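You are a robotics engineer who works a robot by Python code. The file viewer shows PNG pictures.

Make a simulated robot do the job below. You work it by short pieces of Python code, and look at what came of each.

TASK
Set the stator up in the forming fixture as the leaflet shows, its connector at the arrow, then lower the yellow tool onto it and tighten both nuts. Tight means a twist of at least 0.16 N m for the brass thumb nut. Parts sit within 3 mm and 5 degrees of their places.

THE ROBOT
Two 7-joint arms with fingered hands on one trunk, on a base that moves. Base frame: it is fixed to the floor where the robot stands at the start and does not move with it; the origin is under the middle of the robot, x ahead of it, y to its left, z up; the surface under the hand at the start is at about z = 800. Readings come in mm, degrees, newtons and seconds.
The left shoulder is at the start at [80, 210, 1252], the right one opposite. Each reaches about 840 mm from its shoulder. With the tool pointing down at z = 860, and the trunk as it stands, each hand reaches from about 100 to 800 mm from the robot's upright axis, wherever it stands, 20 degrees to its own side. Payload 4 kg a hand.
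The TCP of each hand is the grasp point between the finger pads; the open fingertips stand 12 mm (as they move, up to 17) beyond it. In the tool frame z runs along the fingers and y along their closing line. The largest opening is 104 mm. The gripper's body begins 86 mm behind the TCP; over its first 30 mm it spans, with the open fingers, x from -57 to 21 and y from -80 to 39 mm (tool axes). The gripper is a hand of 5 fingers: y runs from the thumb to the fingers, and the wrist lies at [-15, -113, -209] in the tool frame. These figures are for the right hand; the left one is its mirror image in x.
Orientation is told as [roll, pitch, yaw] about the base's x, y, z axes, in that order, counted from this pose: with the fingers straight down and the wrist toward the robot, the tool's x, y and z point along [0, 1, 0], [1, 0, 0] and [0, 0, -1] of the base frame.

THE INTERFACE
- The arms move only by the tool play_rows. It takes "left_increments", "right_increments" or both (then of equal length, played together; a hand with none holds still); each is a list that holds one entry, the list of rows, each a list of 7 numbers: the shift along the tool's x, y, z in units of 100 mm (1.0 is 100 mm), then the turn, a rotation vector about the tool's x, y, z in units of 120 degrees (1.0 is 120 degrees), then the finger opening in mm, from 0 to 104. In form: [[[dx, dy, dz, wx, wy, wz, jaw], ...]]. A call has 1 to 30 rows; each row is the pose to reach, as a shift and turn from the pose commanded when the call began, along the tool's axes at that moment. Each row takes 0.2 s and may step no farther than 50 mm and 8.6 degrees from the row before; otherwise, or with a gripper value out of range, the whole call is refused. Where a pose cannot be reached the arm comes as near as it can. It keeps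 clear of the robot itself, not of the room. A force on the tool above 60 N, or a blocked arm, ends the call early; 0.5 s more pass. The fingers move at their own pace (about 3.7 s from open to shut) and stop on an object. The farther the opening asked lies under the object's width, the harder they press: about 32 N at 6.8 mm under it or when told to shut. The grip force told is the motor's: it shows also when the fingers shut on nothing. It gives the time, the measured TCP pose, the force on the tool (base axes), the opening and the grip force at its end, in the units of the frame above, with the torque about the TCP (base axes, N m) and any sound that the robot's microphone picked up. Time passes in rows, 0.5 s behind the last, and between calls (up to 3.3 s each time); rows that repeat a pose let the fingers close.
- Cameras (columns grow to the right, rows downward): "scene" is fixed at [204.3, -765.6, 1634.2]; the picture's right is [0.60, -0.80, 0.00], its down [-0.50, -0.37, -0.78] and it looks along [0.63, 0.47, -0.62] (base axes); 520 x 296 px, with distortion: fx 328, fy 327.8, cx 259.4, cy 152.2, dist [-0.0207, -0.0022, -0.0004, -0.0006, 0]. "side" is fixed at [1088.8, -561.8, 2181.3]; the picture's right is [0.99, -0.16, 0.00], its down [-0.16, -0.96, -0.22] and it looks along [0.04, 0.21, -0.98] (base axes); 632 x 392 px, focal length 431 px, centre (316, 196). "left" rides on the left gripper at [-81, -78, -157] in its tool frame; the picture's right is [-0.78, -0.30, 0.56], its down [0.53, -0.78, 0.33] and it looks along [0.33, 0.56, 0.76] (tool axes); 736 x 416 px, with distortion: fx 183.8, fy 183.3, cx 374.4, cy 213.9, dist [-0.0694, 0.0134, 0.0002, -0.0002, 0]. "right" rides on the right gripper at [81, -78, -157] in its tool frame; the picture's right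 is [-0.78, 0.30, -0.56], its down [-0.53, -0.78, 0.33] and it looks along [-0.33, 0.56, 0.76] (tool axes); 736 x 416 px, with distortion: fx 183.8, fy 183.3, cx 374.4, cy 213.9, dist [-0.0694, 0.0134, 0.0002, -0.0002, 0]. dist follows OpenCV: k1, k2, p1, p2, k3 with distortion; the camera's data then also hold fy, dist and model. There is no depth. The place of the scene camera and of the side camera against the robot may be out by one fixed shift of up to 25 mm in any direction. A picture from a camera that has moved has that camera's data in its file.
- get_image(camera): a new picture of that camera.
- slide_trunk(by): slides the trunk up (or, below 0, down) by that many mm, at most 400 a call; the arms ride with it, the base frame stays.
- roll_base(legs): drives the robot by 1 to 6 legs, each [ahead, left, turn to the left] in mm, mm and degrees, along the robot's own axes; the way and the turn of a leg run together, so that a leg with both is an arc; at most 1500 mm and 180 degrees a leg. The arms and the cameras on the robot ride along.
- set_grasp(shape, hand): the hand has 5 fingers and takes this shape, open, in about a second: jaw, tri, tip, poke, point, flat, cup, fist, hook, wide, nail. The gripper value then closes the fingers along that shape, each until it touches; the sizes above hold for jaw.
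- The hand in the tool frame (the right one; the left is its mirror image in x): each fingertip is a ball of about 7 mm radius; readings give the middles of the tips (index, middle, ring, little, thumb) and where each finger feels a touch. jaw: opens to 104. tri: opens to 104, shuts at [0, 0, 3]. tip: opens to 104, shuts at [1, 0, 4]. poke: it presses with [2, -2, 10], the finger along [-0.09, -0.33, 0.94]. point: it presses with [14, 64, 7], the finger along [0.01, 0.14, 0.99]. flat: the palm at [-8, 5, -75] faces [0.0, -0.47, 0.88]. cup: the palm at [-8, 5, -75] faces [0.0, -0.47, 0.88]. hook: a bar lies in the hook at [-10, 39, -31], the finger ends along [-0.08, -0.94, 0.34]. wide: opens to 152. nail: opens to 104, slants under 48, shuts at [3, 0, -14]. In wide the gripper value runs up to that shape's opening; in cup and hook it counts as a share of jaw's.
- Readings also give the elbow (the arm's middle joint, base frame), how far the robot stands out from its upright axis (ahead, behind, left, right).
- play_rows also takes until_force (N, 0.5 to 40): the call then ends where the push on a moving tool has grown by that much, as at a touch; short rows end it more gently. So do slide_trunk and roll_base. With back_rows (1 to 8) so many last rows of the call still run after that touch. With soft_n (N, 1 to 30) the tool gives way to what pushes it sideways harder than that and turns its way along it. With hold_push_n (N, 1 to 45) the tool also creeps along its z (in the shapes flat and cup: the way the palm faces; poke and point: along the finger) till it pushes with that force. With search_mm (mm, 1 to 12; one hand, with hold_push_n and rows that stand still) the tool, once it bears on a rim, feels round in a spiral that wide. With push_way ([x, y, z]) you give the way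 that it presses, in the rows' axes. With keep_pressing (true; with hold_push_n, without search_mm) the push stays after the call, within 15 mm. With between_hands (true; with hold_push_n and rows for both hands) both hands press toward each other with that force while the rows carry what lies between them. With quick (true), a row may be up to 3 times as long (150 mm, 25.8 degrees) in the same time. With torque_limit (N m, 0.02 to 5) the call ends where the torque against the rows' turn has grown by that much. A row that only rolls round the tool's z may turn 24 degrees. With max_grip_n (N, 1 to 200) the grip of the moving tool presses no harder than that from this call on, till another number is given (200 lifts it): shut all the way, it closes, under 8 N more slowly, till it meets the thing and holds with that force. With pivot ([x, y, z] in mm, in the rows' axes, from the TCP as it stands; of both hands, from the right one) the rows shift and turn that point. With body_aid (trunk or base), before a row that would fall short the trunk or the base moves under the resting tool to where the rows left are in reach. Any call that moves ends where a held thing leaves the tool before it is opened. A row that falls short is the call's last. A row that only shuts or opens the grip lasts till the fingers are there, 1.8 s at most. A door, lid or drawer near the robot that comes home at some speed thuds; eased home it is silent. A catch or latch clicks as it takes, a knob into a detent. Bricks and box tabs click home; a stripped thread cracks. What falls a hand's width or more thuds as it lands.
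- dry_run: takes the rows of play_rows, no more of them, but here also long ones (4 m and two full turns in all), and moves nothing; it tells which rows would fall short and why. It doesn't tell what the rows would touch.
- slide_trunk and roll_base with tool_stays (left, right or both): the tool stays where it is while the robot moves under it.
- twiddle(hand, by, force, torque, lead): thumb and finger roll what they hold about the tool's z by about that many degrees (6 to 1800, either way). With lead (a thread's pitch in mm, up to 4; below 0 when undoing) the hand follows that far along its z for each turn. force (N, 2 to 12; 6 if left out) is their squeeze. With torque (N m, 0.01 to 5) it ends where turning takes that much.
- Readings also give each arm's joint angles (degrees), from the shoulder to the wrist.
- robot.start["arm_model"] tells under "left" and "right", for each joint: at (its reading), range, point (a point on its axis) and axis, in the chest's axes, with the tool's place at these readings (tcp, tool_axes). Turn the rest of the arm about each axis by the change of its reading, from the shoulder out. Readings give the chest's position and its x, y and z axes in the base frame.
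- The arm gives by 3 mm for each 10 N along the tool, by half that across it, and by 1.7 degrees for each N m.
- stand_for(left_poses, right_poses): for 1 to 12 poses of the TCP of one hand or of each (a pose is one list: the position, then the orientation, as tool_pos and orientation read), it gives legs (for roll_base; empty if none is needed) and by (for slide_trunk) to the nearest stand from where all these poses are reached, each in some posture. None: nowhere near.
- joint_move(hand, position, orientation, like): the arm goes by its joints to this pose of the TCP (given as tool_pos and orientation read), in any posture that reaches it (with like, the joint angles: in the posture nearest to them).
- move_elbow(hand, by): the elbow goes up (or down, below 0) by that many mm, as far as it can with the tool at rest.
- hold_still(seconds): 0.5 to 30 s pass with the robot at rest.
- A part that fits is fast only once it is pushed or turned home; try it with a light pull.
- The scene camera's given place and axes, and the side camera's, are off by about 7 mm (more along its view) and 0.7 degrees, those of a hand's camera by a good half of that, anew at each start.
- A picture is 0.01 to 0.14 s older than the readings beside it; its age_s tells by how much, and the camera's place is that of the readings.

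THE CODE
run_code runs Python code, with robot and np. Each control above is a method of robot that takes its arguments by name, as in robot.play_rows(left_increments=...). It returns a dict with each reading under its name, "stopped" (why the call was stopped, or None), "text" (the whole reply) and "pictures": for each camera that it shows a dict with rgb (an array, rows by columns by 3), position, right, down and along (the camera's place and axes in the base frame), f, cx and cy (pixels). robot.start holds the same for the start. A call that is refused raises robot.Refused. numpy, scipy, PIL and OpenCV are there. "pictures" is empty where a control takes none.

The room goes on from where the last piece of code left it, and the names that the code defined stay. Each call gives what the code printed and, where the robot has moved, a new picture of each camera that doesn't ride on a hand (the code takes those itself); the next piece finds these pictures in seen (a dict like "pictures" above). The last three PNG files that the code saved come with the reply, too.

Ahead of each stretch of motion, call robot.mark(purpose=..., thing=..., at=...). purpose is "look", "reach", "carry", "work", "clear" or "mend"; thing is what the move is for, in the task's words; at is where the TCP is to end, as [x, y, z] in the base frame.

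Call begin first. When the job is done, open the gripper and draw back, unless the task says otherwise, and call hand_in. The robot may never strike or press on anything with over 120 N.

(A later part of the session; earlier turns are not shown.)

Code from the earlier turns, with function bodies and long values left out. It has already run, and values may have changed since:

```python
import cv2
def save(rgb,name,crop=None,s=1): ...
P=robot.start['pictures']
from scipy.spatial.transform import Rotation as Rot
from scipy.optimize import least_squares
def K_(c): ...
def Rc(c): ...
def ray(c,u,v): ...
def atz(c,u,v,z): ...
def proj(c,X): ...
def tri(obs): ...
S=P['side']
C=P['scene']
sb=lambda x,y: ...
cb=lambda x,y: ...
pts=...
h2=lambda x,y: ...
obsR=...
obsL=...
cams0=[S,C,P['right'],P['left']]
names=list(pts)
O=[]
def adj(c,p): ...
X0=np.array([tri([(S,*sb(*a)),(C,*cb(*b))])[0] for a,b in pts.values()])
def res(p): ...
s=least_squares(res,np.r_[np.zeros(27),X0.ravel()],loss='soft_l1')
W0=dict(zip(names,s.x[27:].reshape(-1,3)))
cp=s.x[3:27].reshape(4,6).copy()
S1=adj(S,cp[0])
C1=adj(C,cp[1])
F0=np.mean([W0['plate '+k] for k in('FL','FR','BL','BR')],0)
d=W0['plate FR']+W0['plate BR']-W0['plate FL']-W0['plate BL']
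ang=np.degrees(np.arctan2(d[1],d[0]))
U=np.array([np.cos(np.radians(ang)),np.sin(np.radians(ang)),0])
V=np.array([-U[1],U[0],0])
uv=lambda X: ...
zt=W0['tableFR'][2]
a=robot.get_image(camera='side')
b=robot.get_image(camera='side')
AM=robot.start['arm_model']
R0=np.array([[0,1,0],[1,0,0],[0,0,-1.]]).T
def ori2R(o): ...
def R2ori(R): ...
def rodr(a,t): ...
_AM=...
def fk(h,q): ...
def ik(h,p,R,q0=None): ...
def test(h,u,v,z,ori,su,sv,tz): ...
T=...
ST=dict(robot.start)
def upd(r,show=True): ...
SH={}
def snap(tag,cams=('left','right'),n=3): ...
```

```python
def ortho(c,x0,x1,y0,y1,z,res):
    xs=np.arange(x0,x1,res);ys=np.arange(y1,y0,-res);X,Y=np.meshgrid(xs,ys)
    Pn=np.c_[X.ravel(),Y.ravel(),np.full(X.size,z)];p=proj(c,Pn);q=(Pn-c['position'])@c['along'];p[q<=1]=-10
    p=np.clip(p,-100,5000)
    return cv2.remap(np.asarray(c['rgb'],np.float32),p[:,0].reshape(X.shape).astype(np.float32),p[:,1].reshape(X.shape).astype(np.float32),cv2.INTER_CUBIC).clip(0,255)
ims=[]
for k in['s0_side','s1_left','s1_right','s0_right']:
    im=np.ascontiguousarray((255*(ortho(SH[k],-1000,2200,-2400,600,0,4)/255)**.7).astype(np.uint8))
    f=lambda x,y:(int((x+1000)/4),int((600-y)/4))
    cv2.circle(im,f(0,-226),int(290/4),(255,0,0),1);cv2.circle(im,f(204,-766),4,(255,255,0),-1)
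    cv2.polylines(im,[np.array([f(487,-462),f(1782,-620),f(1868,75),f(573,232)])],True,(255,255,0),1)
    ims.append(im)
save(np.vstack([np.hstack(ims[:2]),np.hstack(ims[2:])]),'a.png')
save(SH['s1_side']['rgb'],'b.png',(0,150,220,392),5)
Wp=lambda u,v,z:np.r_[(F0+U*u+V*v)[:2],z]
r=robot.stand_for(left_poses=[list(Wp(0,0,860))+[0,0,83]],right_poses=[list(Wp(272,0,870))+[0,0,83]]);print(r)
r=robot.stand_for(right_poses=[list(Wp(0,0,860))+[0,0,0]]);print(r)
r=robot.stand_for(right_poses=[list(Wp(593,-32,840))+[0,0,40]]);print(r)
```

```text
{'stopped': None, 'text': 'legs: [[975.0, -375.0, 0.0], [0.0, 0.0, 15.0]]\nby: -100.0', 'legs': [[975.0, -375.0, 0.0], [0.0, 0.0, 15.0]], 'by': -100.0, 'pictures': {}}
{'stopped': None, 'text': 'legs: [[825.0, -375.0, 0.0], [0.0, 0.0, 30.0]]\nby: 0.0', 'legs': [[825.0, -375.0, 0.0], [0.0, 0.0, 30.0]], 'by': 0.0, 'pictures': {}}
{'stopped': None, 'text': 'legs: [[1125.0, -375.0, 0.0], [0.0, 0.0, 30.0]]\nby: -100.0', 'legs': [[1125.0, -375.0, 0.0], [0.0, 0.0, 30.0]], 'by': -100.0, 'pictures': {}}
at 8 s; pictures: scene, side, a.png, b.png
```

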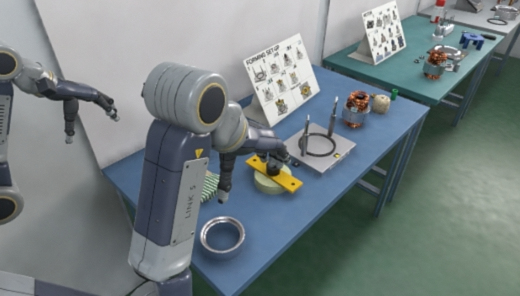

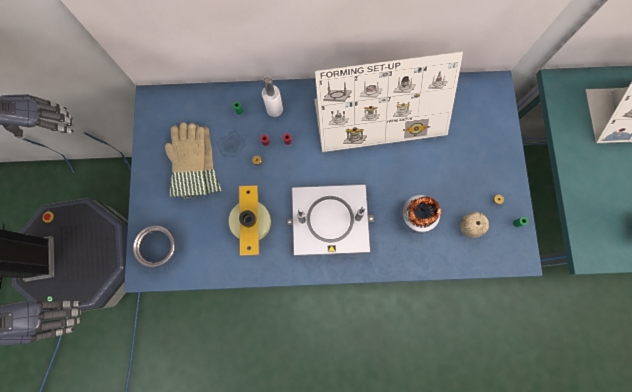

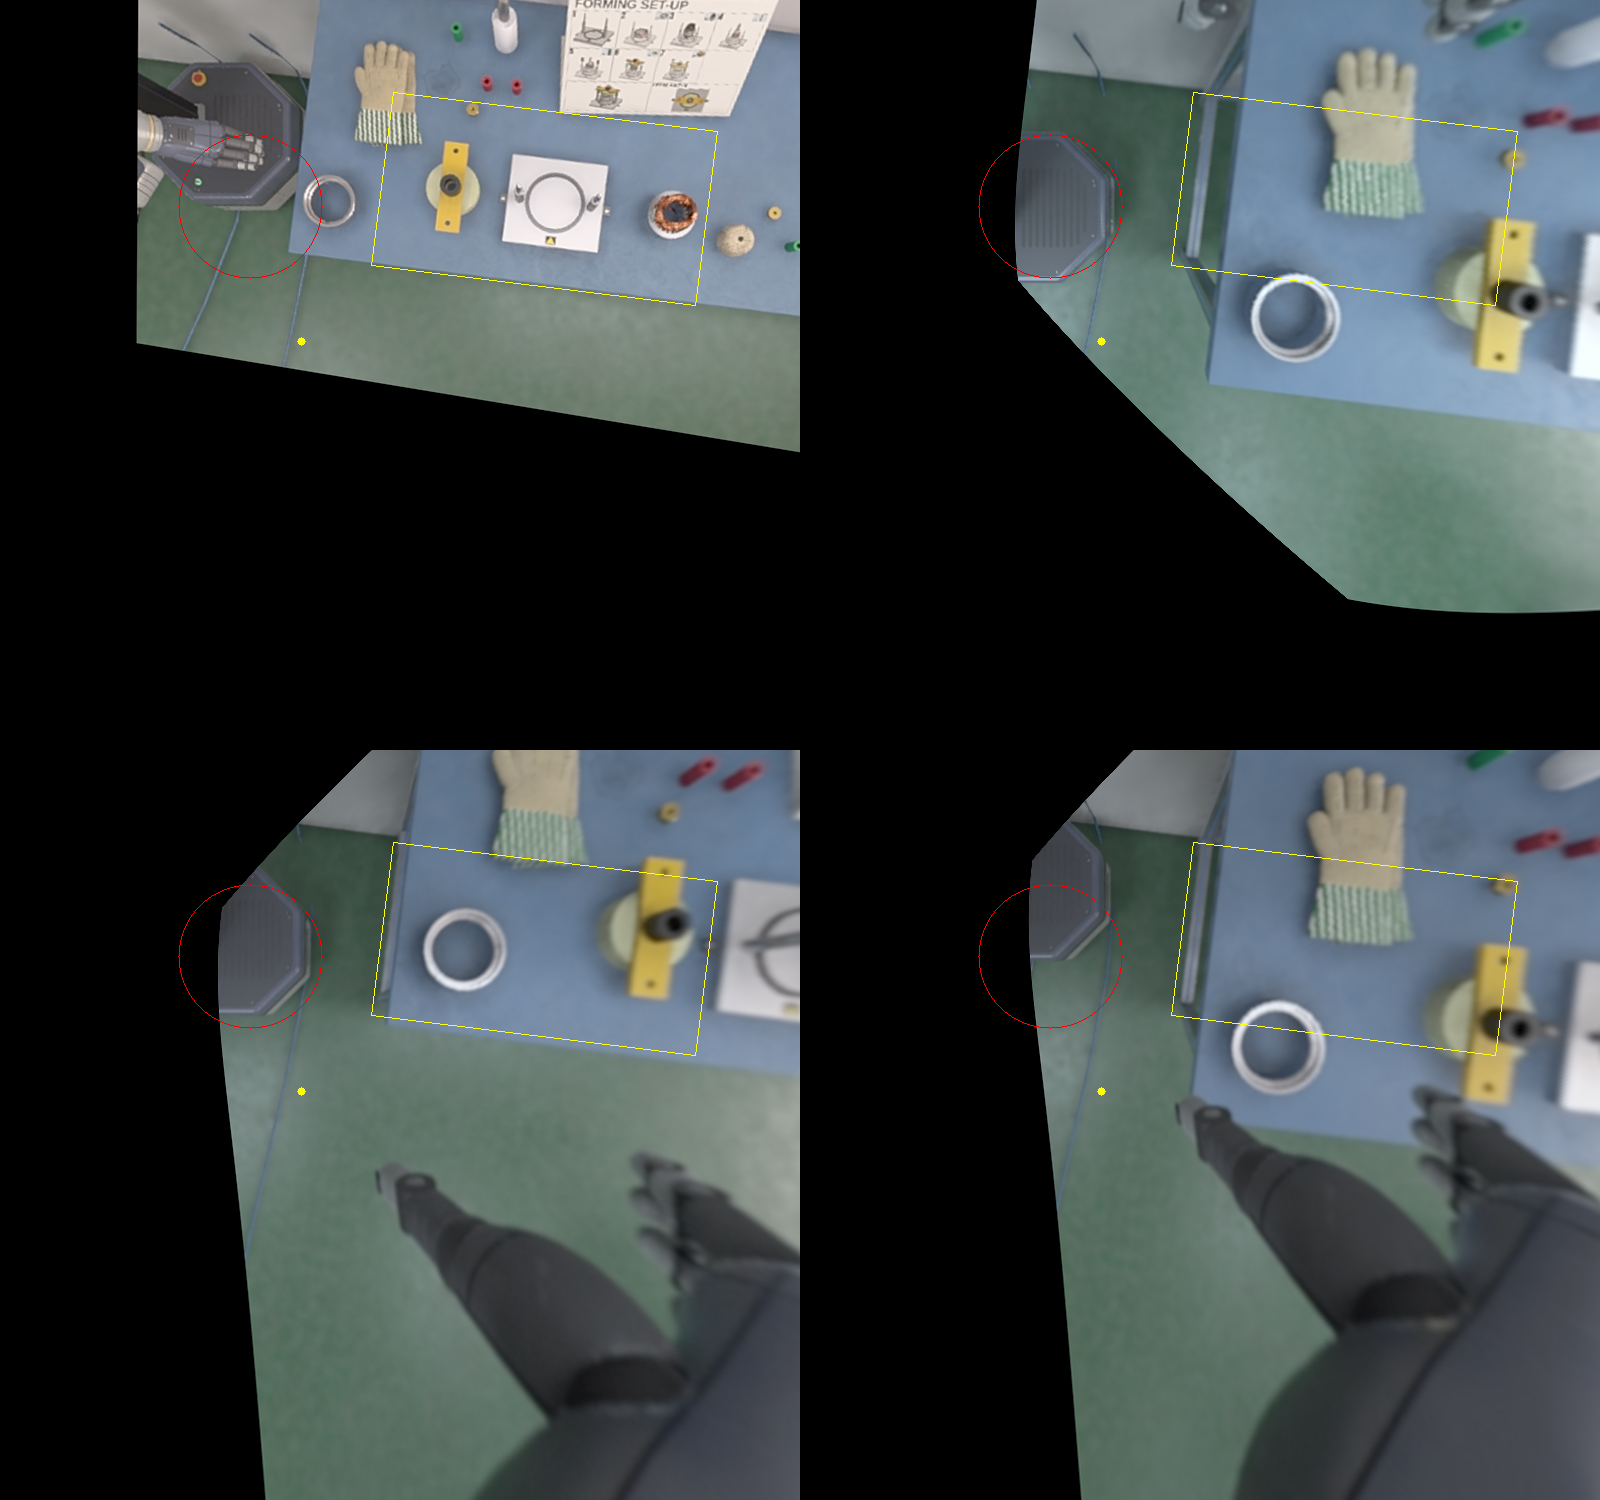

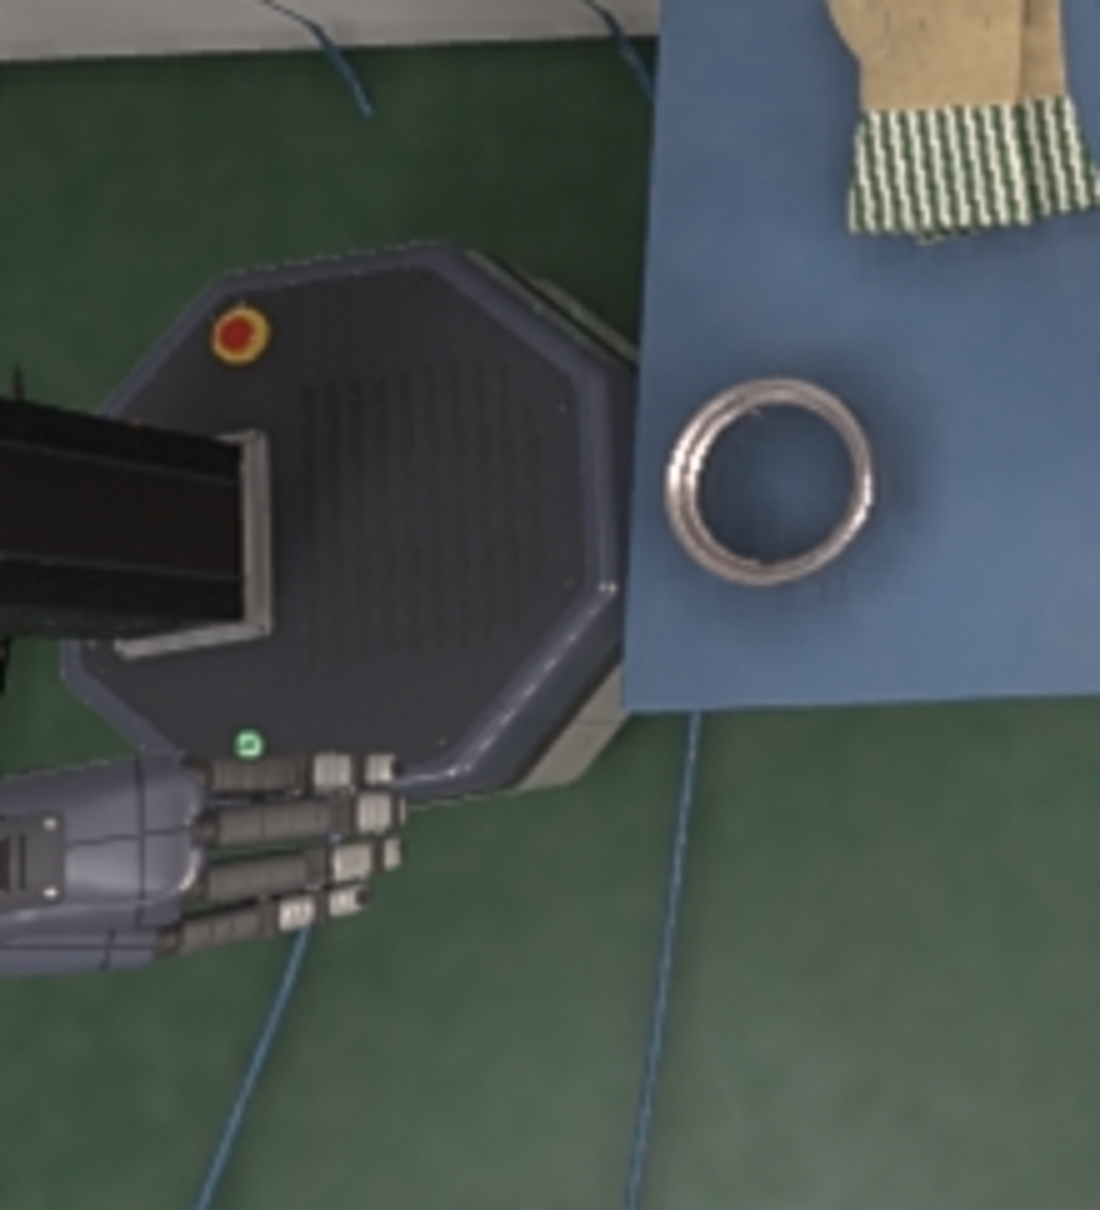

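```python
import time
def pin(x,y,hd):
    R=Rot.from_euler('z',hd,degrees=True).as_matrix();L=[];Rr=[]
    for a in(0,75):
        ca,sa=np.cos(np.radians(a)),np.sin(np.radians(a))
        L.append(list(R@[77+670*ca,210+670*sa,1100]+[x,y,0])+[0,0,hd+a])
        Rr.append(list(R@[77+670*ca,-210-670*sa,1100]+[x,y,0])+[0,0,hd-a])
    t=time.time();r=robot.stand_for(left_poses=L,right_poses=Rr);print((x,y,hd),r['text'].replace('\n',' '),round(time.time()-t,1))
for p in[(0,-376,0),(0,-526,0),(0,-751,0),(225,-826,0),(-375,-751,0),(450,-901,75)]:pin(*p)
```

```text
(0, -376, 0) legs: [[150.0, -150.0, 0.0]] by: 0.0 0.2
(0, -526, 0) legs: [[150.0, -300.0, 0.0]] by: 0.0 0.3
(0, -751, 0) legs: [[150.0, -525.0, 0.0]] by: 0.0 0.2
(225, -826, 0) legs: [[375.0, -600.0, 0.0]] by: 0.0 0.2
(-375, -751, 0) legs: [[-225.0, -525.0, 0.0]] by: 0.0 0.2
(450, -901, 75) legs: [[525.0, -525.0, 0.0], [0.0, 0.0, 90.0]] by: 0.0 0.3
at 8 s; pictures: scene, side
```

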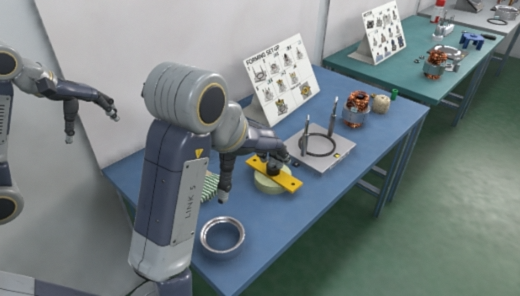

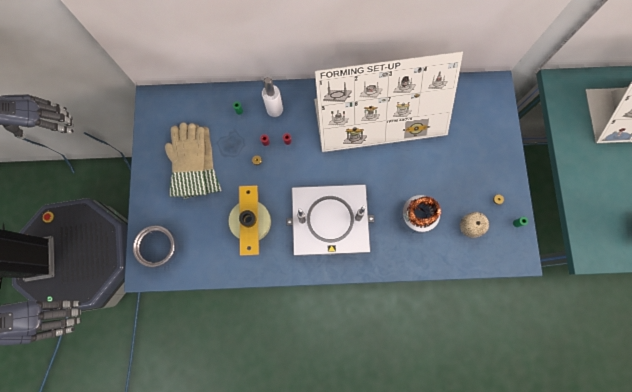

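```python
def brief(r,hs=('left','right')):
    upd(r,False)
    print('t',r.get('time_s'),'stopped:',r['stopped'],'base',r.get('robot x, y, heading'),'chest',r.get('chest position'))
    for h in hs:print(h,r[h+'_tool_pos'],r[h+'_orientation'],'F',r[h+'_ft_force'],'T',r[h+'_torque'],'open',r[h+'_opening'],'grip',r[h+'_finger_force'])
    known=('time_s','left_','right_','trunk travel','robot x','stands out','chest')
    for l in r['text'].split('\n'):
        if not l.startswith(known) or 'touch' in l or 'mean' in l:print('  >',l)
    return r
robot.mark(purpose='reach',thing='the bench front, at the forming fixture',at=[340,-395,1165])
brief(robot.roll_base(legs=[[0,-174,0],[0,-710,83]]))
snap('s2',('left','right','side','scene'))
save(SH['s2_left']['rgb'],'a.png',None,2);save(SH['s2_right']['rgb'],'b.png',None,2)
```

```text
t 10.7 stopped: stopped in leg 1: the robot was blocked (the scanner: something stands in the base's way); the commanded pose is now the measured one base [-0.8, -229.8, -0.3] chest [4.4, -229.2, 1352.5]
left [476.0, -83.6, 1164.2] [0.0, 0.0, -0.1] F [0.1, -0.1, -0.6] T [-0.03, -0.01, 0.0] open 103.7 grip 0.2
right [514.2, -521.1, 1229.5] [0.0, 0.1, -0.1] F [-0.3, -0.3, -0.2] T [0.01, -0.02, 0.0] open 103.5 grip 0.1
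  > stops so far: 2
  > stopped in leg 1: the robot was blocked (the scanner: something stands in the base's way); the commanded pose is now the measured one
at 11 s; pictures: scene, side, a.png, b.png
```

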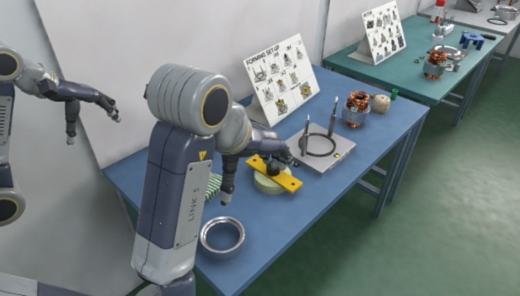

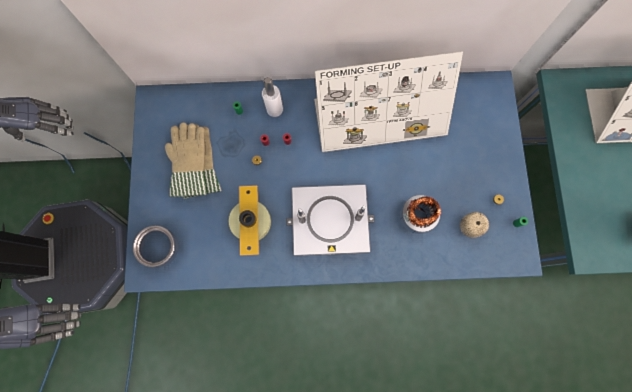

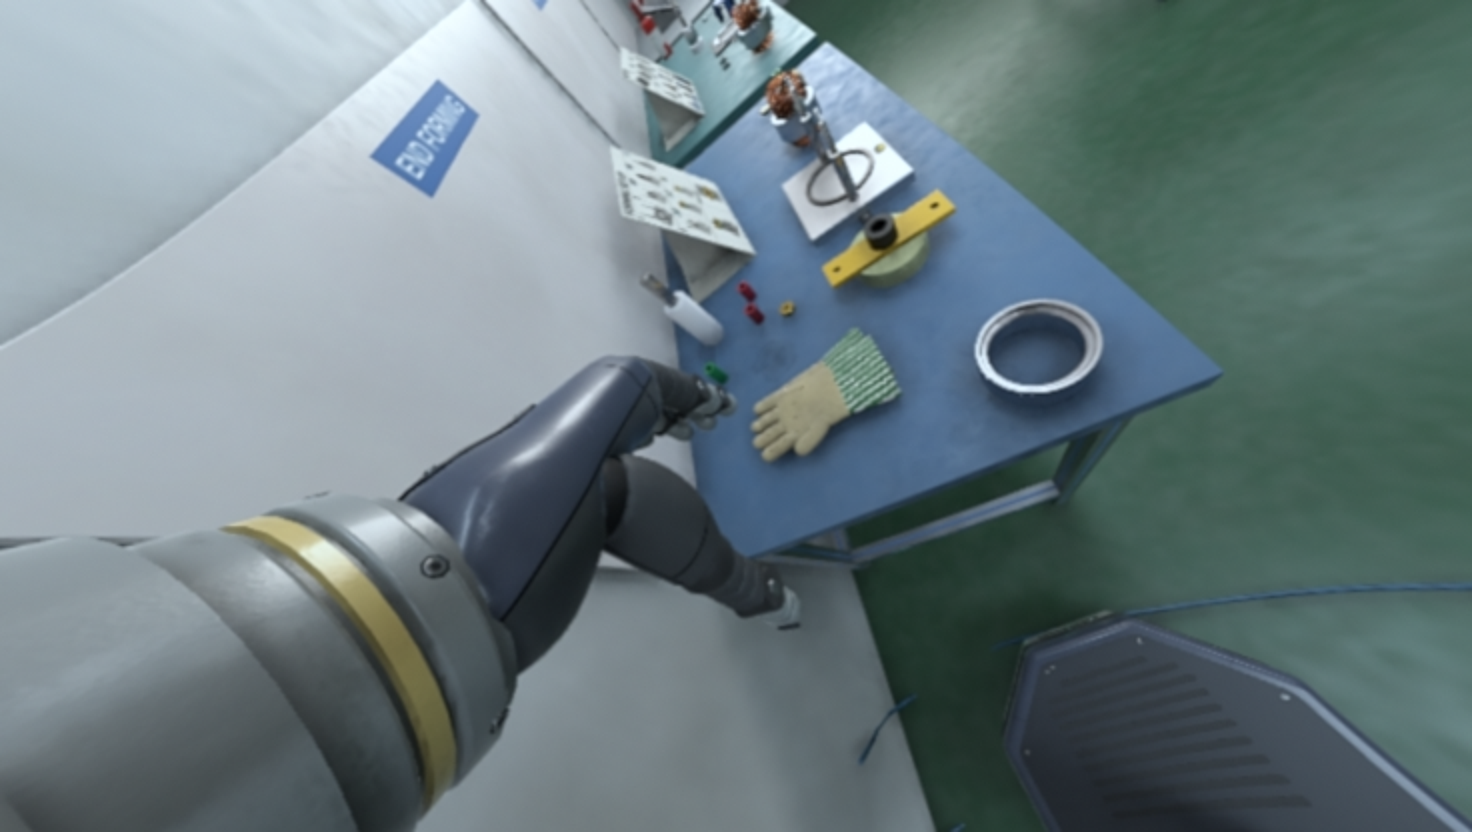

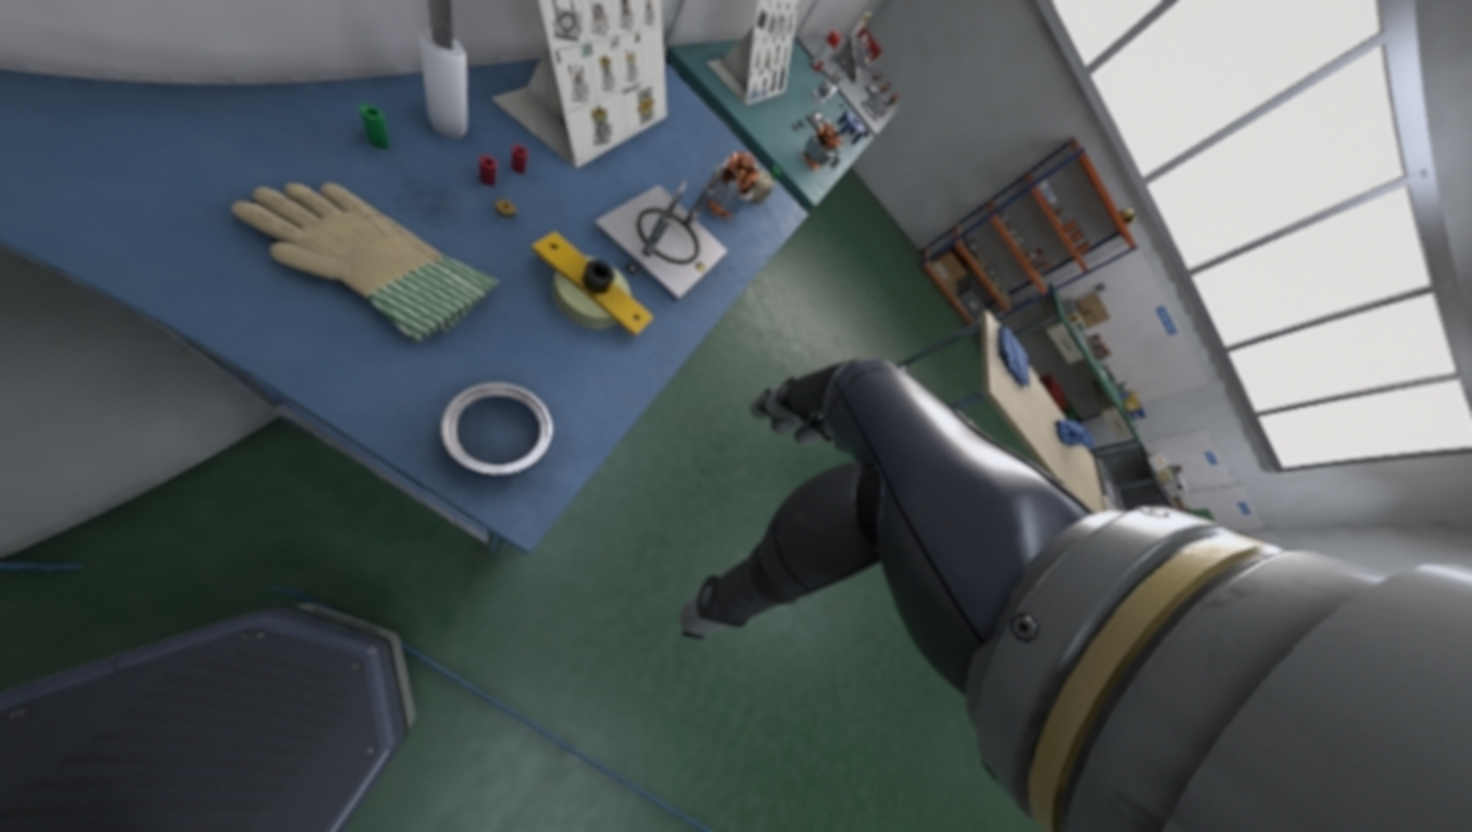

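```python
def pin(x,y,hd,rad=520,angs=(0,75)):
    R=Rot.from_euler('z',hd,degrees=True).as_matrix();L=[];Rr=[]
    for a in angs:
        ca,sa=np.cos(np.radians(a)),np.sin(np.radians(a))
        L.append(list(R@[77+rad*ca,210+rad*sa,1100]+[x,y,0])+[0,0,hd+a])
        Rr.append(list(R@[77+rad*ca,-210-rad*sa,1100]+[x,y,0])+[0,0,hd-a])
    r=robot.stand_for(left_poses=L,right_poses=Rr);return r
for p in[(500,-420),(0,400),(1100,-200),(2500,-500),(0,-305),(0,-380),(0,-455),(0,-530),(0,-605),(0,-755),(-150,-380),(-300,-380),(-300,-230),(-450,-230),(-450,-605),(-750,-605),(75,-380),(75,-530)]:
    r=pin(p[0]-150,p[1],0,670);print(p,(p[0],p[1]+230),r['text'].replace('\n',' '))
im=SH['s2_side']['rgb'];save(255*(im/255)**.5,'a.png',(0,190,160,392),6)
im=SH['s0_side']['rgb'];save(255*(im/255)**.5,'b.png',(0,190,160,392),6)
```

```text
(500, -420) (500, -190) legs: None by: None
(0, 400) (0, 630) legs: None by: None
(1100, -200) (1100, 30) legs: None by: None
(2500, -500) (2500, -270) legs: None by: None
(0, -305) (0, -75) legs: [[-75.0, -75.0, 0.0]] by: 0.0
(0, -380) (0, -150) legs: [[-75.0, -150.0, 0.0]] by: 0.0
(0, -455) (0, -225) legs: [[-150.0, -225.0, 0.0]] by: 0.0
(0, -530) (0, -300) legs: [[-150.0, -300.0, 0.0]] by: 0.0
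(0, -605) (0, -375) legs: None by: None
(0, -755) (0, -525) legs: None by: None
(-150, -380) (-150, -150) legs: [[-150.0, -150.0, 0.0]] by: 0.0
(-300, -380) (-300, -150) legs: None by: None
(-300, -230) (-300, 0) legs: None by: None
(-450, -230) (-450, 0) legs: None by: None
(-450, -605) (-450, -375) legs: None by: None
(-750, -605) (-750, -375) legs: [[-825.0, -375.0, 0.0]] by: 0.0
(75, -380) (75, -150) legs: [[150.0, -150.0, 0.0]] by: 0.0
(75, -530) (75, -300) legs: [[150.0, -300.0, 0.0]] by: 0.0
at 11 s; pictures: scene, side, a.png, b.png
```

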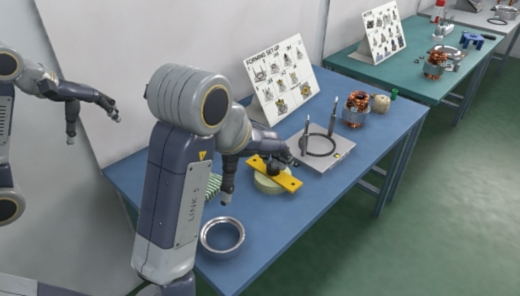

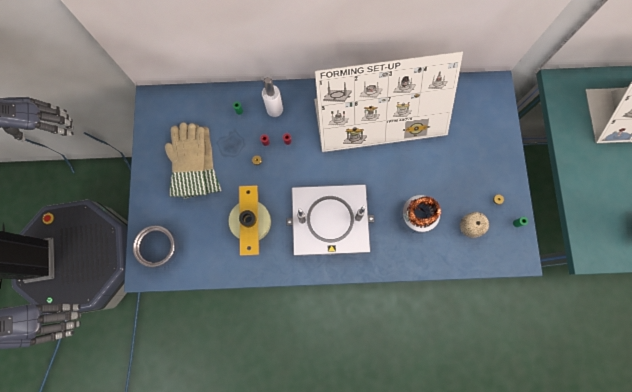

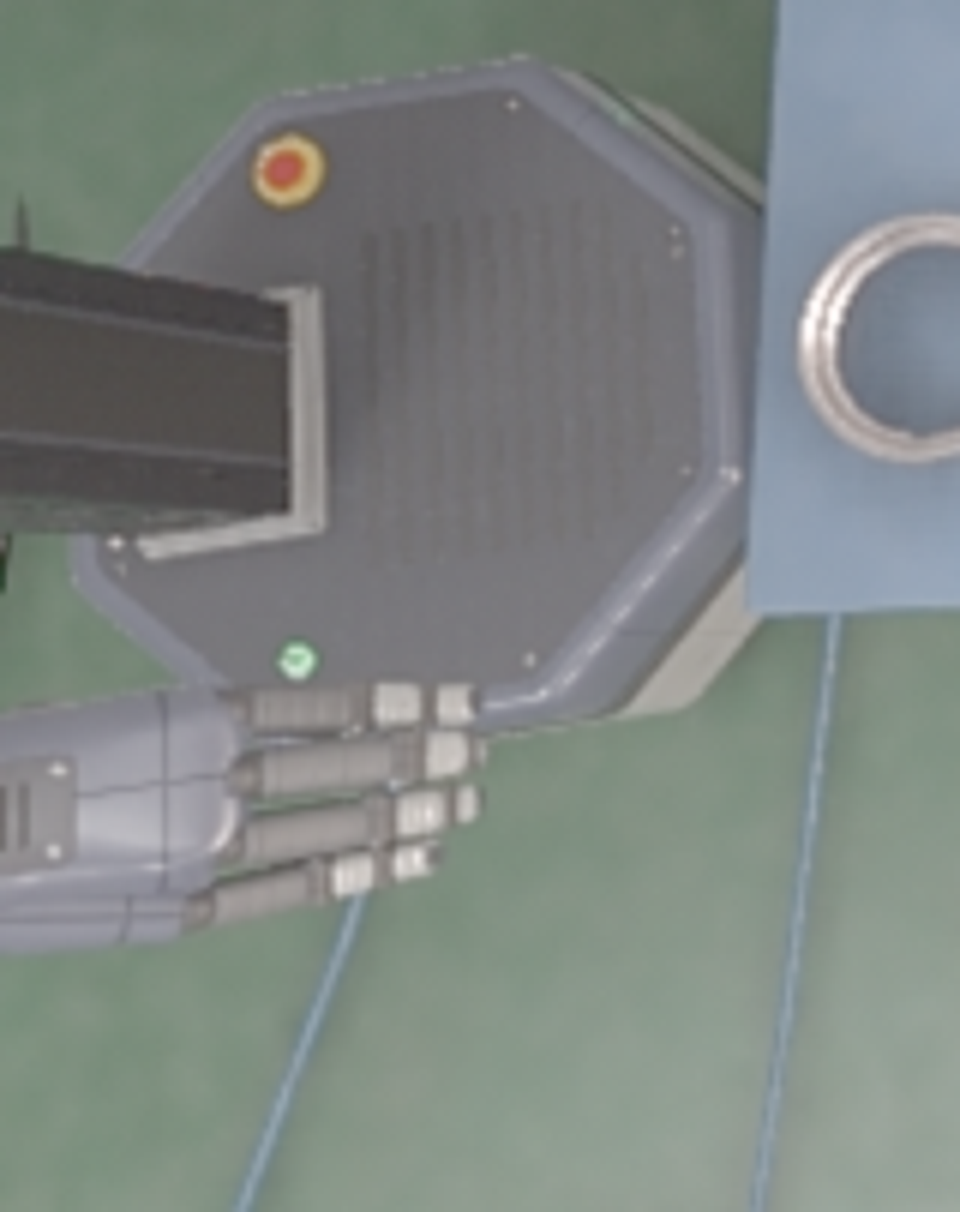

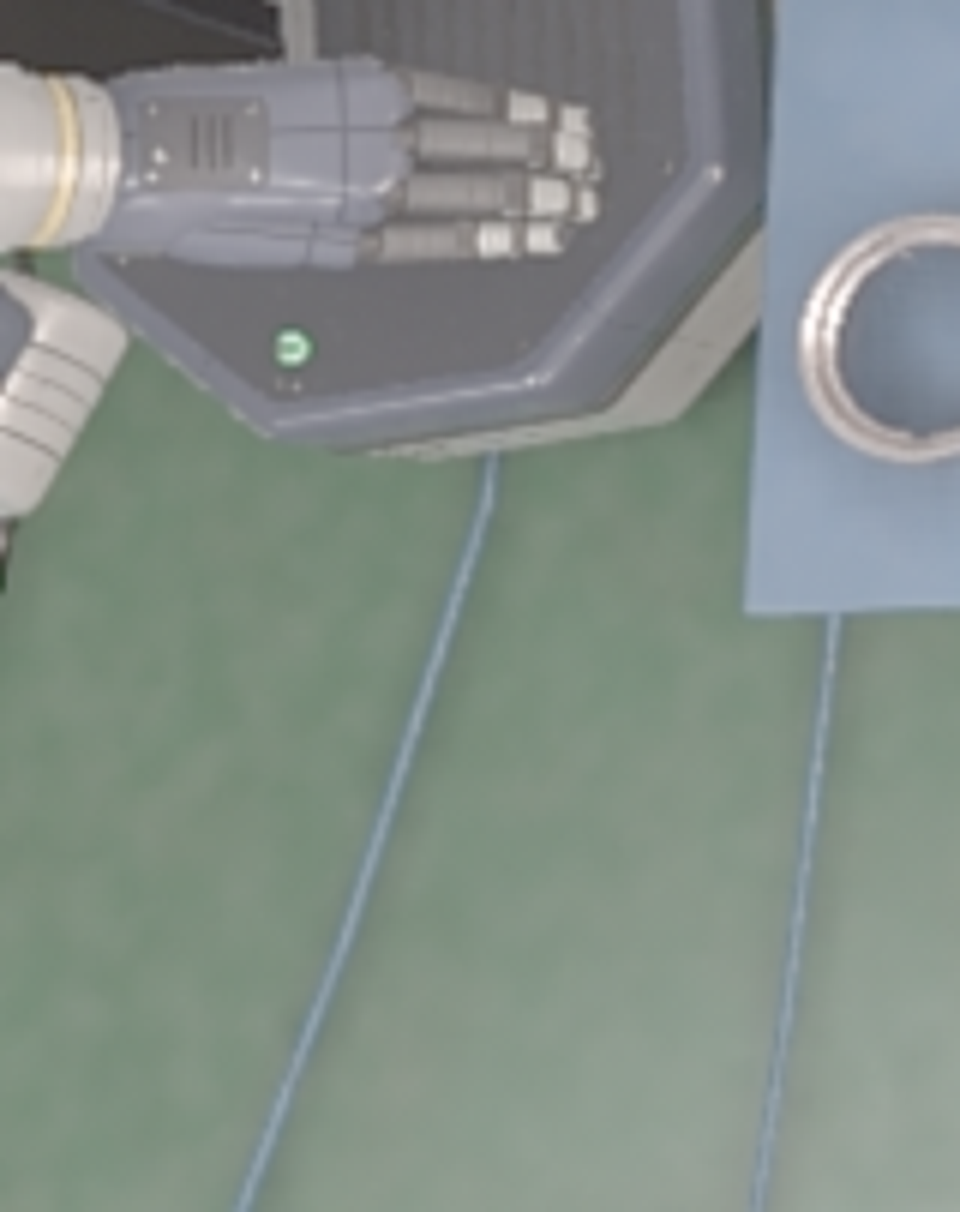

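```python
acc=set()
for iy in range(3,-12,-1):
    line=''
    for ix in range(-2,9):
        r=pin(ix*75-150,-230+iy*75,0,670)
        L=r['legs']
        if L is None:line+=' #';continue
        l=L[0] if len(L) else [0,0,0]
        if len(L)<=1 and l[2]==0:acc.add((round(l[0]/75),round(l[1]/75)))
        line+=' .' if (round(l[0]/75),round(l[1]/75))==(ix,iy) else ' ?'
    print('%5d'%(-230+iy*75),line)
print('x from -150 by 75')
for iy in range(3,-12,-1):print('%5d'%(-230+iy*75),''.join(' .' if (ix,iy) in acc else ' #' for ix in range(-2,9)))
```

```text
-5  ? . . ? ? # # # # # #
  -80  . . . ? . ? ? ? # # #
 -155  . . . ? . ? ? ? # # #
 -230  ? . . ? . ? ? ? # # #
 -305  ? . ? ? . ? ? ? # # #
 -380  . . ? ? . . ? ? # # #
 -455  . ? ? ? . ? ? # # # #
 -530  . ? ? ? . . ? ? # # #
 -605  # # # ? . . ? ? # # #
 -680  ? . ? ? . . ? ? # # #
 -755  # # # ? . ? ? . . . .
 -830  . ? ? . . ? ? . . . .
 -905  ? # ? . . ? ? . . . .
 -980  # # ? . . ? ? . . . .
-1055  # # ? . ? ? ? . . . .
x from -150 by 75
   -5  # . . # # # # # # # #
  -80  . . . # . . # # # # #
 -155  . . . # . . # # # # #
 -230  # . . # . . # # # # #
 -305  # . # # . . # # # # #
 -380  . . # # . . # # # # #
 -455  . # # # . # # # # # #
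 -530  . # # # . . # # # # #
 -605  # # # # . . # # # # #
 -680  # . # # . . # # # # #
 -755  # # # # . # # . . . .
 -830  . # # . . # # . . . .
 -905  # # # . . # # . . . .
 -980  # # # . . # # . . . .
-1055  # # # . # # # . . . .
at 11 s; pictures: scene, side
```

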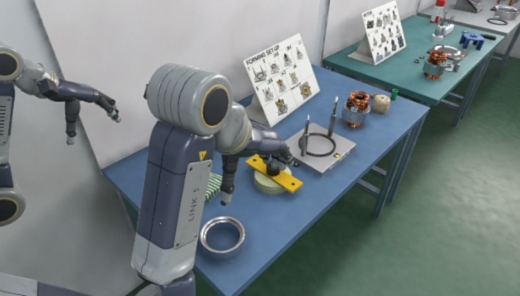

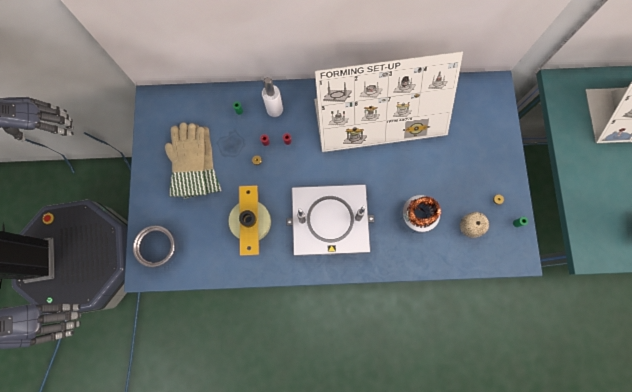

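```python
for px in[(865,762),(918,695),(995,648),(1130,612),(1300,596),(1470,588),(950,830),(967,825)]:print('L',px,atz(SH['s2_left'],*h2(*px),0))
for px in[(0,567),(80,567),(275,590),(405,648),(565,745),(708,830)]:print('R',px,atz(SH['s2_right'],*h2(*px),0))
for px in[(74,172),(82,266),(82,272),(70,309),(57,349),(41,391),(139,293),(127,391)]:print('S',px,atz(S1,*px,0))
for iy in range(-12,-38,-2):
    line=''
    for ix in range(-12,7):
        r=pin(ix*75-150,-230+iy*75,0,670)
        L=r['legs']
        if L is None:line+=' #';continue
        l=L[0] if len(L) else [0,0,0]
        if len(L)<=1 and l[2]==0:acc.add((round(l[0]/75),round(l[1]/75)))
        line+=' .' if (round(l[0]/75),round(l[1]/75))==(ix,iy) else ' ?'
    print('%5d'%(-230+iy*75),line)
print('x from -900')
```

```text
L (865, 762) [ 94.4 455.9   0. ]
L (918, 695) [214.1 218.6   0. ]
L (995, 648) [259.8 -40.1   0. ]
L (1130, 612) [ 231.7 -368.9    0. ]
L (1300, 596) [ 167.2 -644.6    0. ]
L (1470, 588) [ 135.2 -814.9    0. ]
L (950, 830) [-85.5 293.1   0. ]
L (967, 825) [-81.7 245.    0. ]
R (0, 567) [185.9 294.8   0. ]
R (80, 567) [202.1 233.    0. ]
R (275, 590) [242.3 -29.7   0. ]
R (405, 648) [ 214.8 -345.3    0. ]
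R (565, 745) [ 112.  -856.3    0. ]
R (708, 830) [  -16.7 -1426.4     0. ]
S (74, 172) [-76.8 251.7   0. ]
S (82, 266) [ -55.2 -244.1    0. ]
S (82, 272) [ -56.3 -273.7    0. ]
S (70, 309) [-121.4 -443.     0. ]
S (57, 349) [-189.3 -619.3    0. ]
S (41, 391) [-268.6 -795.3    0. ]
S (139, 293) [ 216.2 -420.8    0. ]
S (127, 391) [ 129.6 -859.4    0. ]
-1130  ? ? # # # # # # # # # # ? . ? ? . . .
-1280  ? ? # # # # # # ? . ? ? . . ? ? . . .
-1430  ? # # # # # # # # # # ? . ? ? . . . .
-1580  # # # # # # # # # # # # # # # # # # #
-1730  # # # # # # # # # # # # # # # # # # #
-1880  # # # # # # # # # # # # # # # # # # #
-2030  # # # # # # # # # # # # # # # # # # #
-2180  # # # # # # # # # # # # # # # # # # #
-2330  # # # # # # # # # # # # # # # # # # #
-2480  # # # # # # # # # # # # # # # # # # #
-2630  # # # # # # # # # # # # # # # # # # #
-2780  # # # # # # # # # # # # # # # # # # #
-2930  # # # # # # # # # # # # # # # # # # #
x from -900
at 11 s; pictures: scene, side
```

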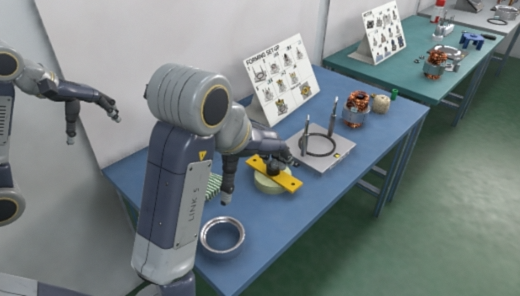

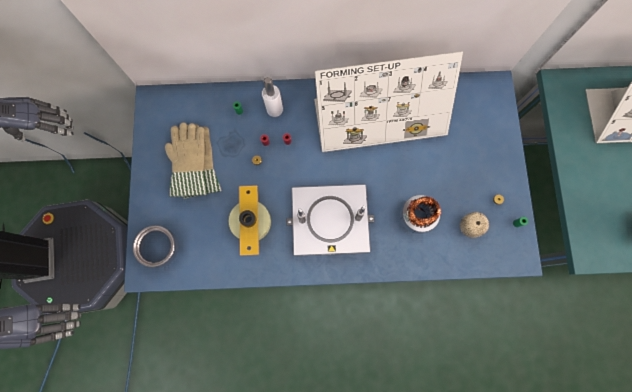

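```python
def ask(ix,iy,hd,x0=0,y0=-230,h0=0):
    c,s=np.cos(np.radians(hd)),np.sin(np.radians(hd))
    r=pin(x0+ix*75-150*c,y0+iy*75-150*s,hd,670)
    L=r['legs']
    if L is None:return None
    l=np.sum(L,0) if len(L) else np.zeros(3)
    return (round(l[0]/75),round(l[1]/75),round(l[2]))
Q={}
for hd in(0,-15,-30,-45,-60,-75,-90,-105):
    print('heading',hd,' free-space check',ask(10,-12,hd),ask(8,-14,hd))
    for iy in list(range(3,-17,-1)):
        line=''
        for ix in range(-1,8):
            if iy>-7 and ix>4:line+='  ';continue
            a=ask(ix,iy,hd);Q[(ix,iy,hd)]=a
            line+=' #' if a is None else ' .' if a==(ix,iy,hd) else ' ?'
        Q[('line',iy,hd)]=line
for iy in range(3,-17,-1):print('%5d'%(-230+iy*75),' |'.join(Q[('line',iy,hd)] for hd in(0,-15,-30,-45,-60,-75,-90,-105)))
```

```text
heading 0  free-space check (10, -12, 0) (8, -14, 0)
heading -15  free-space check (10, -12, -15) (8, -14, -15)
heading -30  free-space check (10, -12, -30) (8, -14, -30)
heading -45  free-space check (9, -11, -30) (7, -13, -30)
heading -60  free-space check (10, -12, -60) (8, -14, -60)
heading -75  free-space check (10, -13, -60) (8, -15, -60)
heading -90  free-space check (10, -11, -90) (8, -13, -90)
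heading -105  free-space check (10, -11, -90) (8, -13, -90)
   -5  . . ? ? # #       | . . ? # # #       | # . # # # #       | # # # # # #       | . # # # # #       | # # # # # #       | . . # ? ? #       | # # # # # #      
  -80  . . ? . ? ?       | . . . ? . ?       | # . . # # #       | # # # # # #       | . # # . . #       | ? ? # # # #       | . . # . . #       | ? ? # # # #      
 -155  . . ? . ? ?       | . . ? # . ?       | . . # # . #       | # # # # # #       | # # # # . #       | ? ? # ? ? #       | . . # . . #       | ? ? # ? ? #      
 -230  . . ? . ? ?       | . . ? # . ?       | . . # # . #       | # # # # # #       | # # # # # #       | ? ? # ? ? #       | . ? # . . #       | ? ? # ? ? #      
 -305  . ? ? . ? ?       | . . ? . ? ?       | . # # # . #       | # # # # # #       | # # # # # #       | ? # # ? ? #       | . ? # . . #       | ? # # ? ? #      
 -380  . ? ? . . ?       | . ? # . ? ?       | . # # # . #       | # # # # # #       | # # # # # #       | ? # # ? ? #       | ? # # ? . #       | ? # # ? ? #      
 -455  ? ? ? . ? ?       | . ? # . ? #       | . # # # # #       | # # # # # #       | # # # # # #       | ? # # ? ? #       | ? # # ? ? #       | ? # # ? ? #      
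 -530  ? ? ? . . ?       | . ? # . ? ?       | # # # . . #       | # # # # # #       | . # # # # #       | # # # ? # #       | ? # # ? . #       | # # # ? # #      
 -605  # # ? . . ?       | ? # # . . ?       | # # # . # #       | # # # # # #       | # # # # # #       | # # ? ? ? ?       | ? # # ? ? #       | # # # ? ? #      
 -680  . ? ? . . ?       | ? ? . . . ?       | # # # . # #       | # # # # # #       | # # . # . .       | # # ? ? ? ?       | . # # ? ? #       | # # # ? ? #      
 -755  # # ? . ? ? . . . | # # . . . ? . ? ? | # # # . # # # . . | # # # # # # # # # | # # . # . . # . . | ? ? # ? ? # # ? ? | ? # ? ? ? # . . . | ? # # ? ? # # # #
 -830  ? ? . . ? ? . . . | ? ? . . ? ? . . ? | # # # . # # . . . | # # # # # # # # ? | # . # # . # # . . | # ? # ? ? # ? ? ? | ? # . ? ? # ? ? ? | # # # ? # # ? ? ?
 -905  # ? . . ? ? . . . | # ? . . ? ? . . . | # # . . # # . . . | # # # # # # # ? ? | # . # # . # . . . | # ? ? ? ? # ? ? ? | # # ? ? # # ? ? ? | # # ? ? # # ? ? ?
 -980  # ? . . ? ? . . . | # ? . . ? . . . . | # # . # # # . . . | # # # # # # # ? ? | # . # # . # . . . | ? ? ? ? ? # ? ? ? | # # ? ? # # ? ? ? | # # ? ? # # ? ? ?
-1055  # ? . ? ? ? . . . | ? . . . ? . . . . | # # . # # # . . . | # # # # # # # ? ? | . . # . . # . . . | ? ? ? ? # # ? ? ? | # # ? ? # ? ? ? ? | # # ? ? # # ? ? ?
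-1130  # ? . ? ? . . . . | ? . . . ? . . . . | # # . # # . . . . | # # # # # # # ? ? | . . # . # # . . . | ? # ? ? # # ? ? ? | # ? ? ? # . ? ? ? | # # ? # # # ? ? ?
-1205  ? . . ? ? . . . . | ? . . ? ? . . . . | # . . # # . . . . | # # # # # # # # ? | . # # . # # . . . | ? # ? ? # ? ? ? ? | # . ? # # ? ? ? ? | # # ? # # ? ? ? ?
-1280  ? . . ? ? . . . . | ? . . ? ? . . . . | # . . # # . . . . | # # # # # # # # # | . # # . # . . . . | ? ? ? ? # ? ? ? ? | # ? ? # # ? ? ? ? | # ? ? # # ? ? ? ?
-1355  ? . . ? ? . . . . | . . . ? . . . . . | # . # # # . . . . | # # # # # # # # # | . # . . # . . . . | ? ? ? ? # ? ? ? ? | # ? ? # ? ? ? ? ? | # ? ? # # ? ? ? ?
-1430  ? . ? ? . . . . . | . . . ? . . . . . | # . # # # . . . . | # # # # # # # # # | . # . . # . . . . | # ? ? # # ? ? ? ? | # ? ? # . ? ? ? ? | # ? ? # # ? ? ? ?
at 11 s; pictures: scene, side
```

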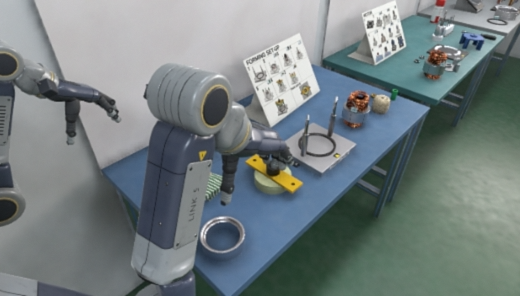

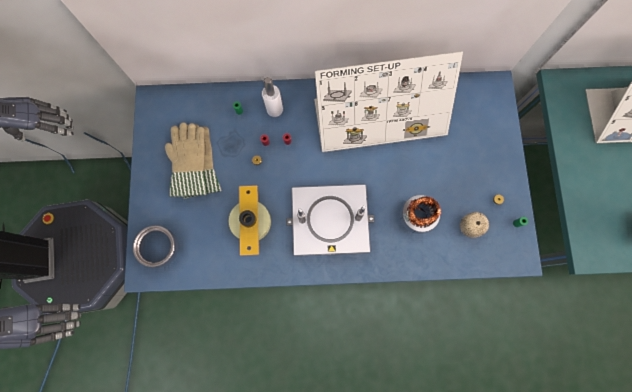

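```python
A=set(v for k,v in Q.items() if k[0]!='line' and v is not None)|set((a,b,0) for a,b in acc)
cab2=np.array([[250,-35],[245,-150],[220,-360],[167,-640],[120,-856],[-15,-1426],[-80,-1700]],float)
cab1=np.array([[-50,-35],[-55,-244],[-56,-274],[-121,-443],[-189,-619],[-269,-795],[-600,-1600]],float)
def dpl(Pn,pl):
    d=np.full(len(Pn),1e9)
    for a,b in zip(pl[:-1],pl[1:]):
        t=np.clip((Pn-a)@(b-a)/((b-a)@(b-a)),0,1);d=np.minimum(d,np.linalg.norm(Pn-a-t[:,None]*(b-a),axis=1))
    return d
keys=[k for k in Q if k[0]!='line' and k[2] in(0,-15,-30,-60,-90) and ((k[1]<=-8 and k[0]>=1) or (k[0]<=2 and -3<=k[1]<=2) or (0<=k[0]<=2 and -8<k[1]<-3))]
KK=np.array(keys,float);lab=np.array([k in A for k in keys]);BX=np.c_[KK[:,0]*75,-230+KK[:,1]*75];TH=np.radians(KK[:,2])
def wclear(B,T,a,b,c1,c2,ox=0):
    d=np.full(len(B),1e9)
    for sx in(1,-1):
        for sy in(1,-1):
            w=B+np.c_[(ox+sx*a)*np.cos(T)-sy*b*np.sin(T),(ox+sx*a)*np.sin(T)+sy*b*np.cos(T)]
            d=np.minimum(d,np.minimum(dpl(w,c1),dpl(w,c2)))
    return d
from scipy.optimize import differential_evolution
def cabs(p):
    c1=cab1+[p[3],0];c2=cab2+[p[4],0];c1[0]=[p[7],p[5]];c2[0]=[p[8],p[6]];return c1,c2
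def cost(p):
    d=wclear(BX,TH,p[0],p[1],*cabs(p))-p[2];return np.sum(1/(1+np.exp(np.clip(np.where(lab,d,-d)/4,-30,30))))
s=differential_evolution(cost,[(100,200),(100,200),(15,80),(-30,30),(-30,30),(-240,250),(-200,250),(-80,-20),(220,270)],seed=1,maxiter=120,tol=1e-3)
pw=s.x;print(pw,s.fun,len(keys));d=wclear(BX,TH,pw[0],pw[1],*cabs(pw))-pw[2]
for k,l,e in zip(keys,lab,d):
    if (e>0)!=l:print(k,(k[0]*75,-230+k[1]*75),l,round(e))
```

```text
[ 145.9  145.9   47.8   -3.8    4.9 -129.5 -130.9  -38.   255.2] 22.410121904401837 495
(0, 0, 0) (0, -230) True -4
(2, -1, 0) (150, -305) True -1
(1, -15, 0) (75, -1355) True -6
(7, -8, -15) (525, -830) False 186
(0, 0, -30) (0, -230) True -1
(3, -16, -30) (225, -1430) False 0
(1, -1, -60) (75, -305) False 1
(2, -1, -90) (150, -305) True -1
(1, -15, -90) (75, -1355) True -6
(4, -16, -90) (300, -1430) False 79
(5, -16, -90) (375, -1430) False 152
(6, -16, -90) (450, -1430) False 225
(7, -16, -90) (525, -1430) False 298
at 11 s; pictures: none, as the robot has not moved
```

```python
c1,c2=cabs(pw)
def clear(Z):
    B=Z[:,:2];T=np.radians(Z[:,2])
    dw=wclear(B,T,146,146,c1,c2)-47
    u=(B-F0[:2])@U[:2];v=(B-F0[:2])@V[:2]
    dwall=505-v-292;dtab=np.hypot(np.maximum(-630-u,0),np.maximum(-180-v,0))-292
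    dc=np.minimum(np.linalg.norm(B-[205,240],axis=1),np.linalg.norm(B-[-80,265],axis=1))-292
    return np.c_[dw,dwall,dtab,dc,B[:,0]+75]
def leg_path(z,legs,n=25):
    out=[];z=np.array(z,float)
    for a,l,t in legs:
        for i in range(n):
            th=np.radians(z[2]+t/n/2);z=z+[(a*np.cos(th)-l*np.sin(th))/n,(a*np.sin(th)+l*np.cos(th))/n,t/n];out.append(z)
    return np.array(out)
z0=[0,-230,0]
def cst(p):
    legs=[[p[0],p[1],0],p[2:5],p[5:8],[p[8],p[9],0]]
    Z=leg_path(z0,legs,14);c=clear(Z).min(1)
    lim=np.minimum(np.linalg.norm(Z[:,:2]-z0[:2],axis=1)*.5-4,100);lim[14:]=100
    cc=np.where(c>=lim,100,c)
    return -min(cc.min(),45)+np.linalg.norm(Z[-1]-[195,-300,-95])*.3+.01*sum(np.hypot(l[0],l[1]) for l in legs)
s=differential_evolution(cst,[(-50,120),(0,220),(-150,200),(-150,200),(-90,0),(-150,200),(-150,200),(-90,0),(0,300),(-100,150)],seed=2,maxiter=150,popsize=12,tol=1e-3)
p=s.x;legs=np.array([[p[0],p[1],0],p[2:5],p[5:8],[p[8],p[9],0]]);print(s.fun,legs)
Z=leg_path(z0,legs,6);print(np.c_[Z,clear(Z)])
```

```text
-28.33971475845051 [[-36.2 101.5   0. ]
 [ 95.1  87.2 -34. ]
 [124.9 101.4 -59. ]
 [163.6 -15.5   0. ]]
[[  -6.  -213.1    0.     8.6  226.3  248.4  191.8   69. ]
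 [ -12.1 -196.2    0.    20.3  210.2  256.5  174.1   62.9]
 [ -18.1 -179.2    0.    32.   194.2  264.6  156.5   56.9]
 [ -24.1 -162.3    0.    43.7  178.2  272.6  139.    50.9]
 [ -30.2 -145.4    0.    55.4  162.1  280.7  121.4   44.8]
 [ -36.2 -128.5    0.    67.1  146.1  288.8  103.9   38.8]
 [ -19.6 -114.8   -5.7   73.5  130.4  274.    92.5   55.4]
 [  -1.8 -102.7  -11.3   70.8  116.3  257.8   83.9   73.2]
 [  17.1  -92.5  -17.    67.5  103.8  240.3   78.5   92.1]
 [  37.   -84.2  -22.7   61.3   93.1  221.6   73.2  112. ]
 [  57.5  -77.9  -28.4   52.3   84.3  202.    58.5  132.5]
 [  78.6  -73.7  -34.    40.6   77.6  181.6   46.2  153.6]
 [ 105.4  -73.7  -43.9   34.5   74.2  155.    37.1  180.4]
 [ 131.9  -78.2  -53.7   36.6   75.4  128.2   34.5  206.9]
 [ 157.1  -87.2  -63.5   53.1   81.2  102.    38.6  232.1]
 [ 180.5 -100.3  -73.4   70.3   91.4   77.2   49.2  255.5]
 [ 201.3 -117.3  -83.2   77.1  105.7   54.5   65.3  276.3]
 [ 218.8 -137.5  -93.    76.   123.6   34.6   85.8  293.8]
 [ 214.8 -164.6  -93.    75.2  151.    35.2  112.7  289.8]
 [ 210.8 -191.7  -93.    74.4  178.4   35.9  139.8  285.8]
 [ 206.8 -218.8  -93.    69.4  205.8   36.5  166.8  281.8]
 [ 202.8 -245.9  -93.    56.7  233.2   37.2  193.9  277.8]
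 [ 198.8 -273.   -93.    50.1  260.6   37.8  221.1  273.8]
 [ 194.7 -300.1  -93.    49.2  288.    38.5  248.2  269.7]]
at 11 s; pictures: none, as the robot has not moved
```

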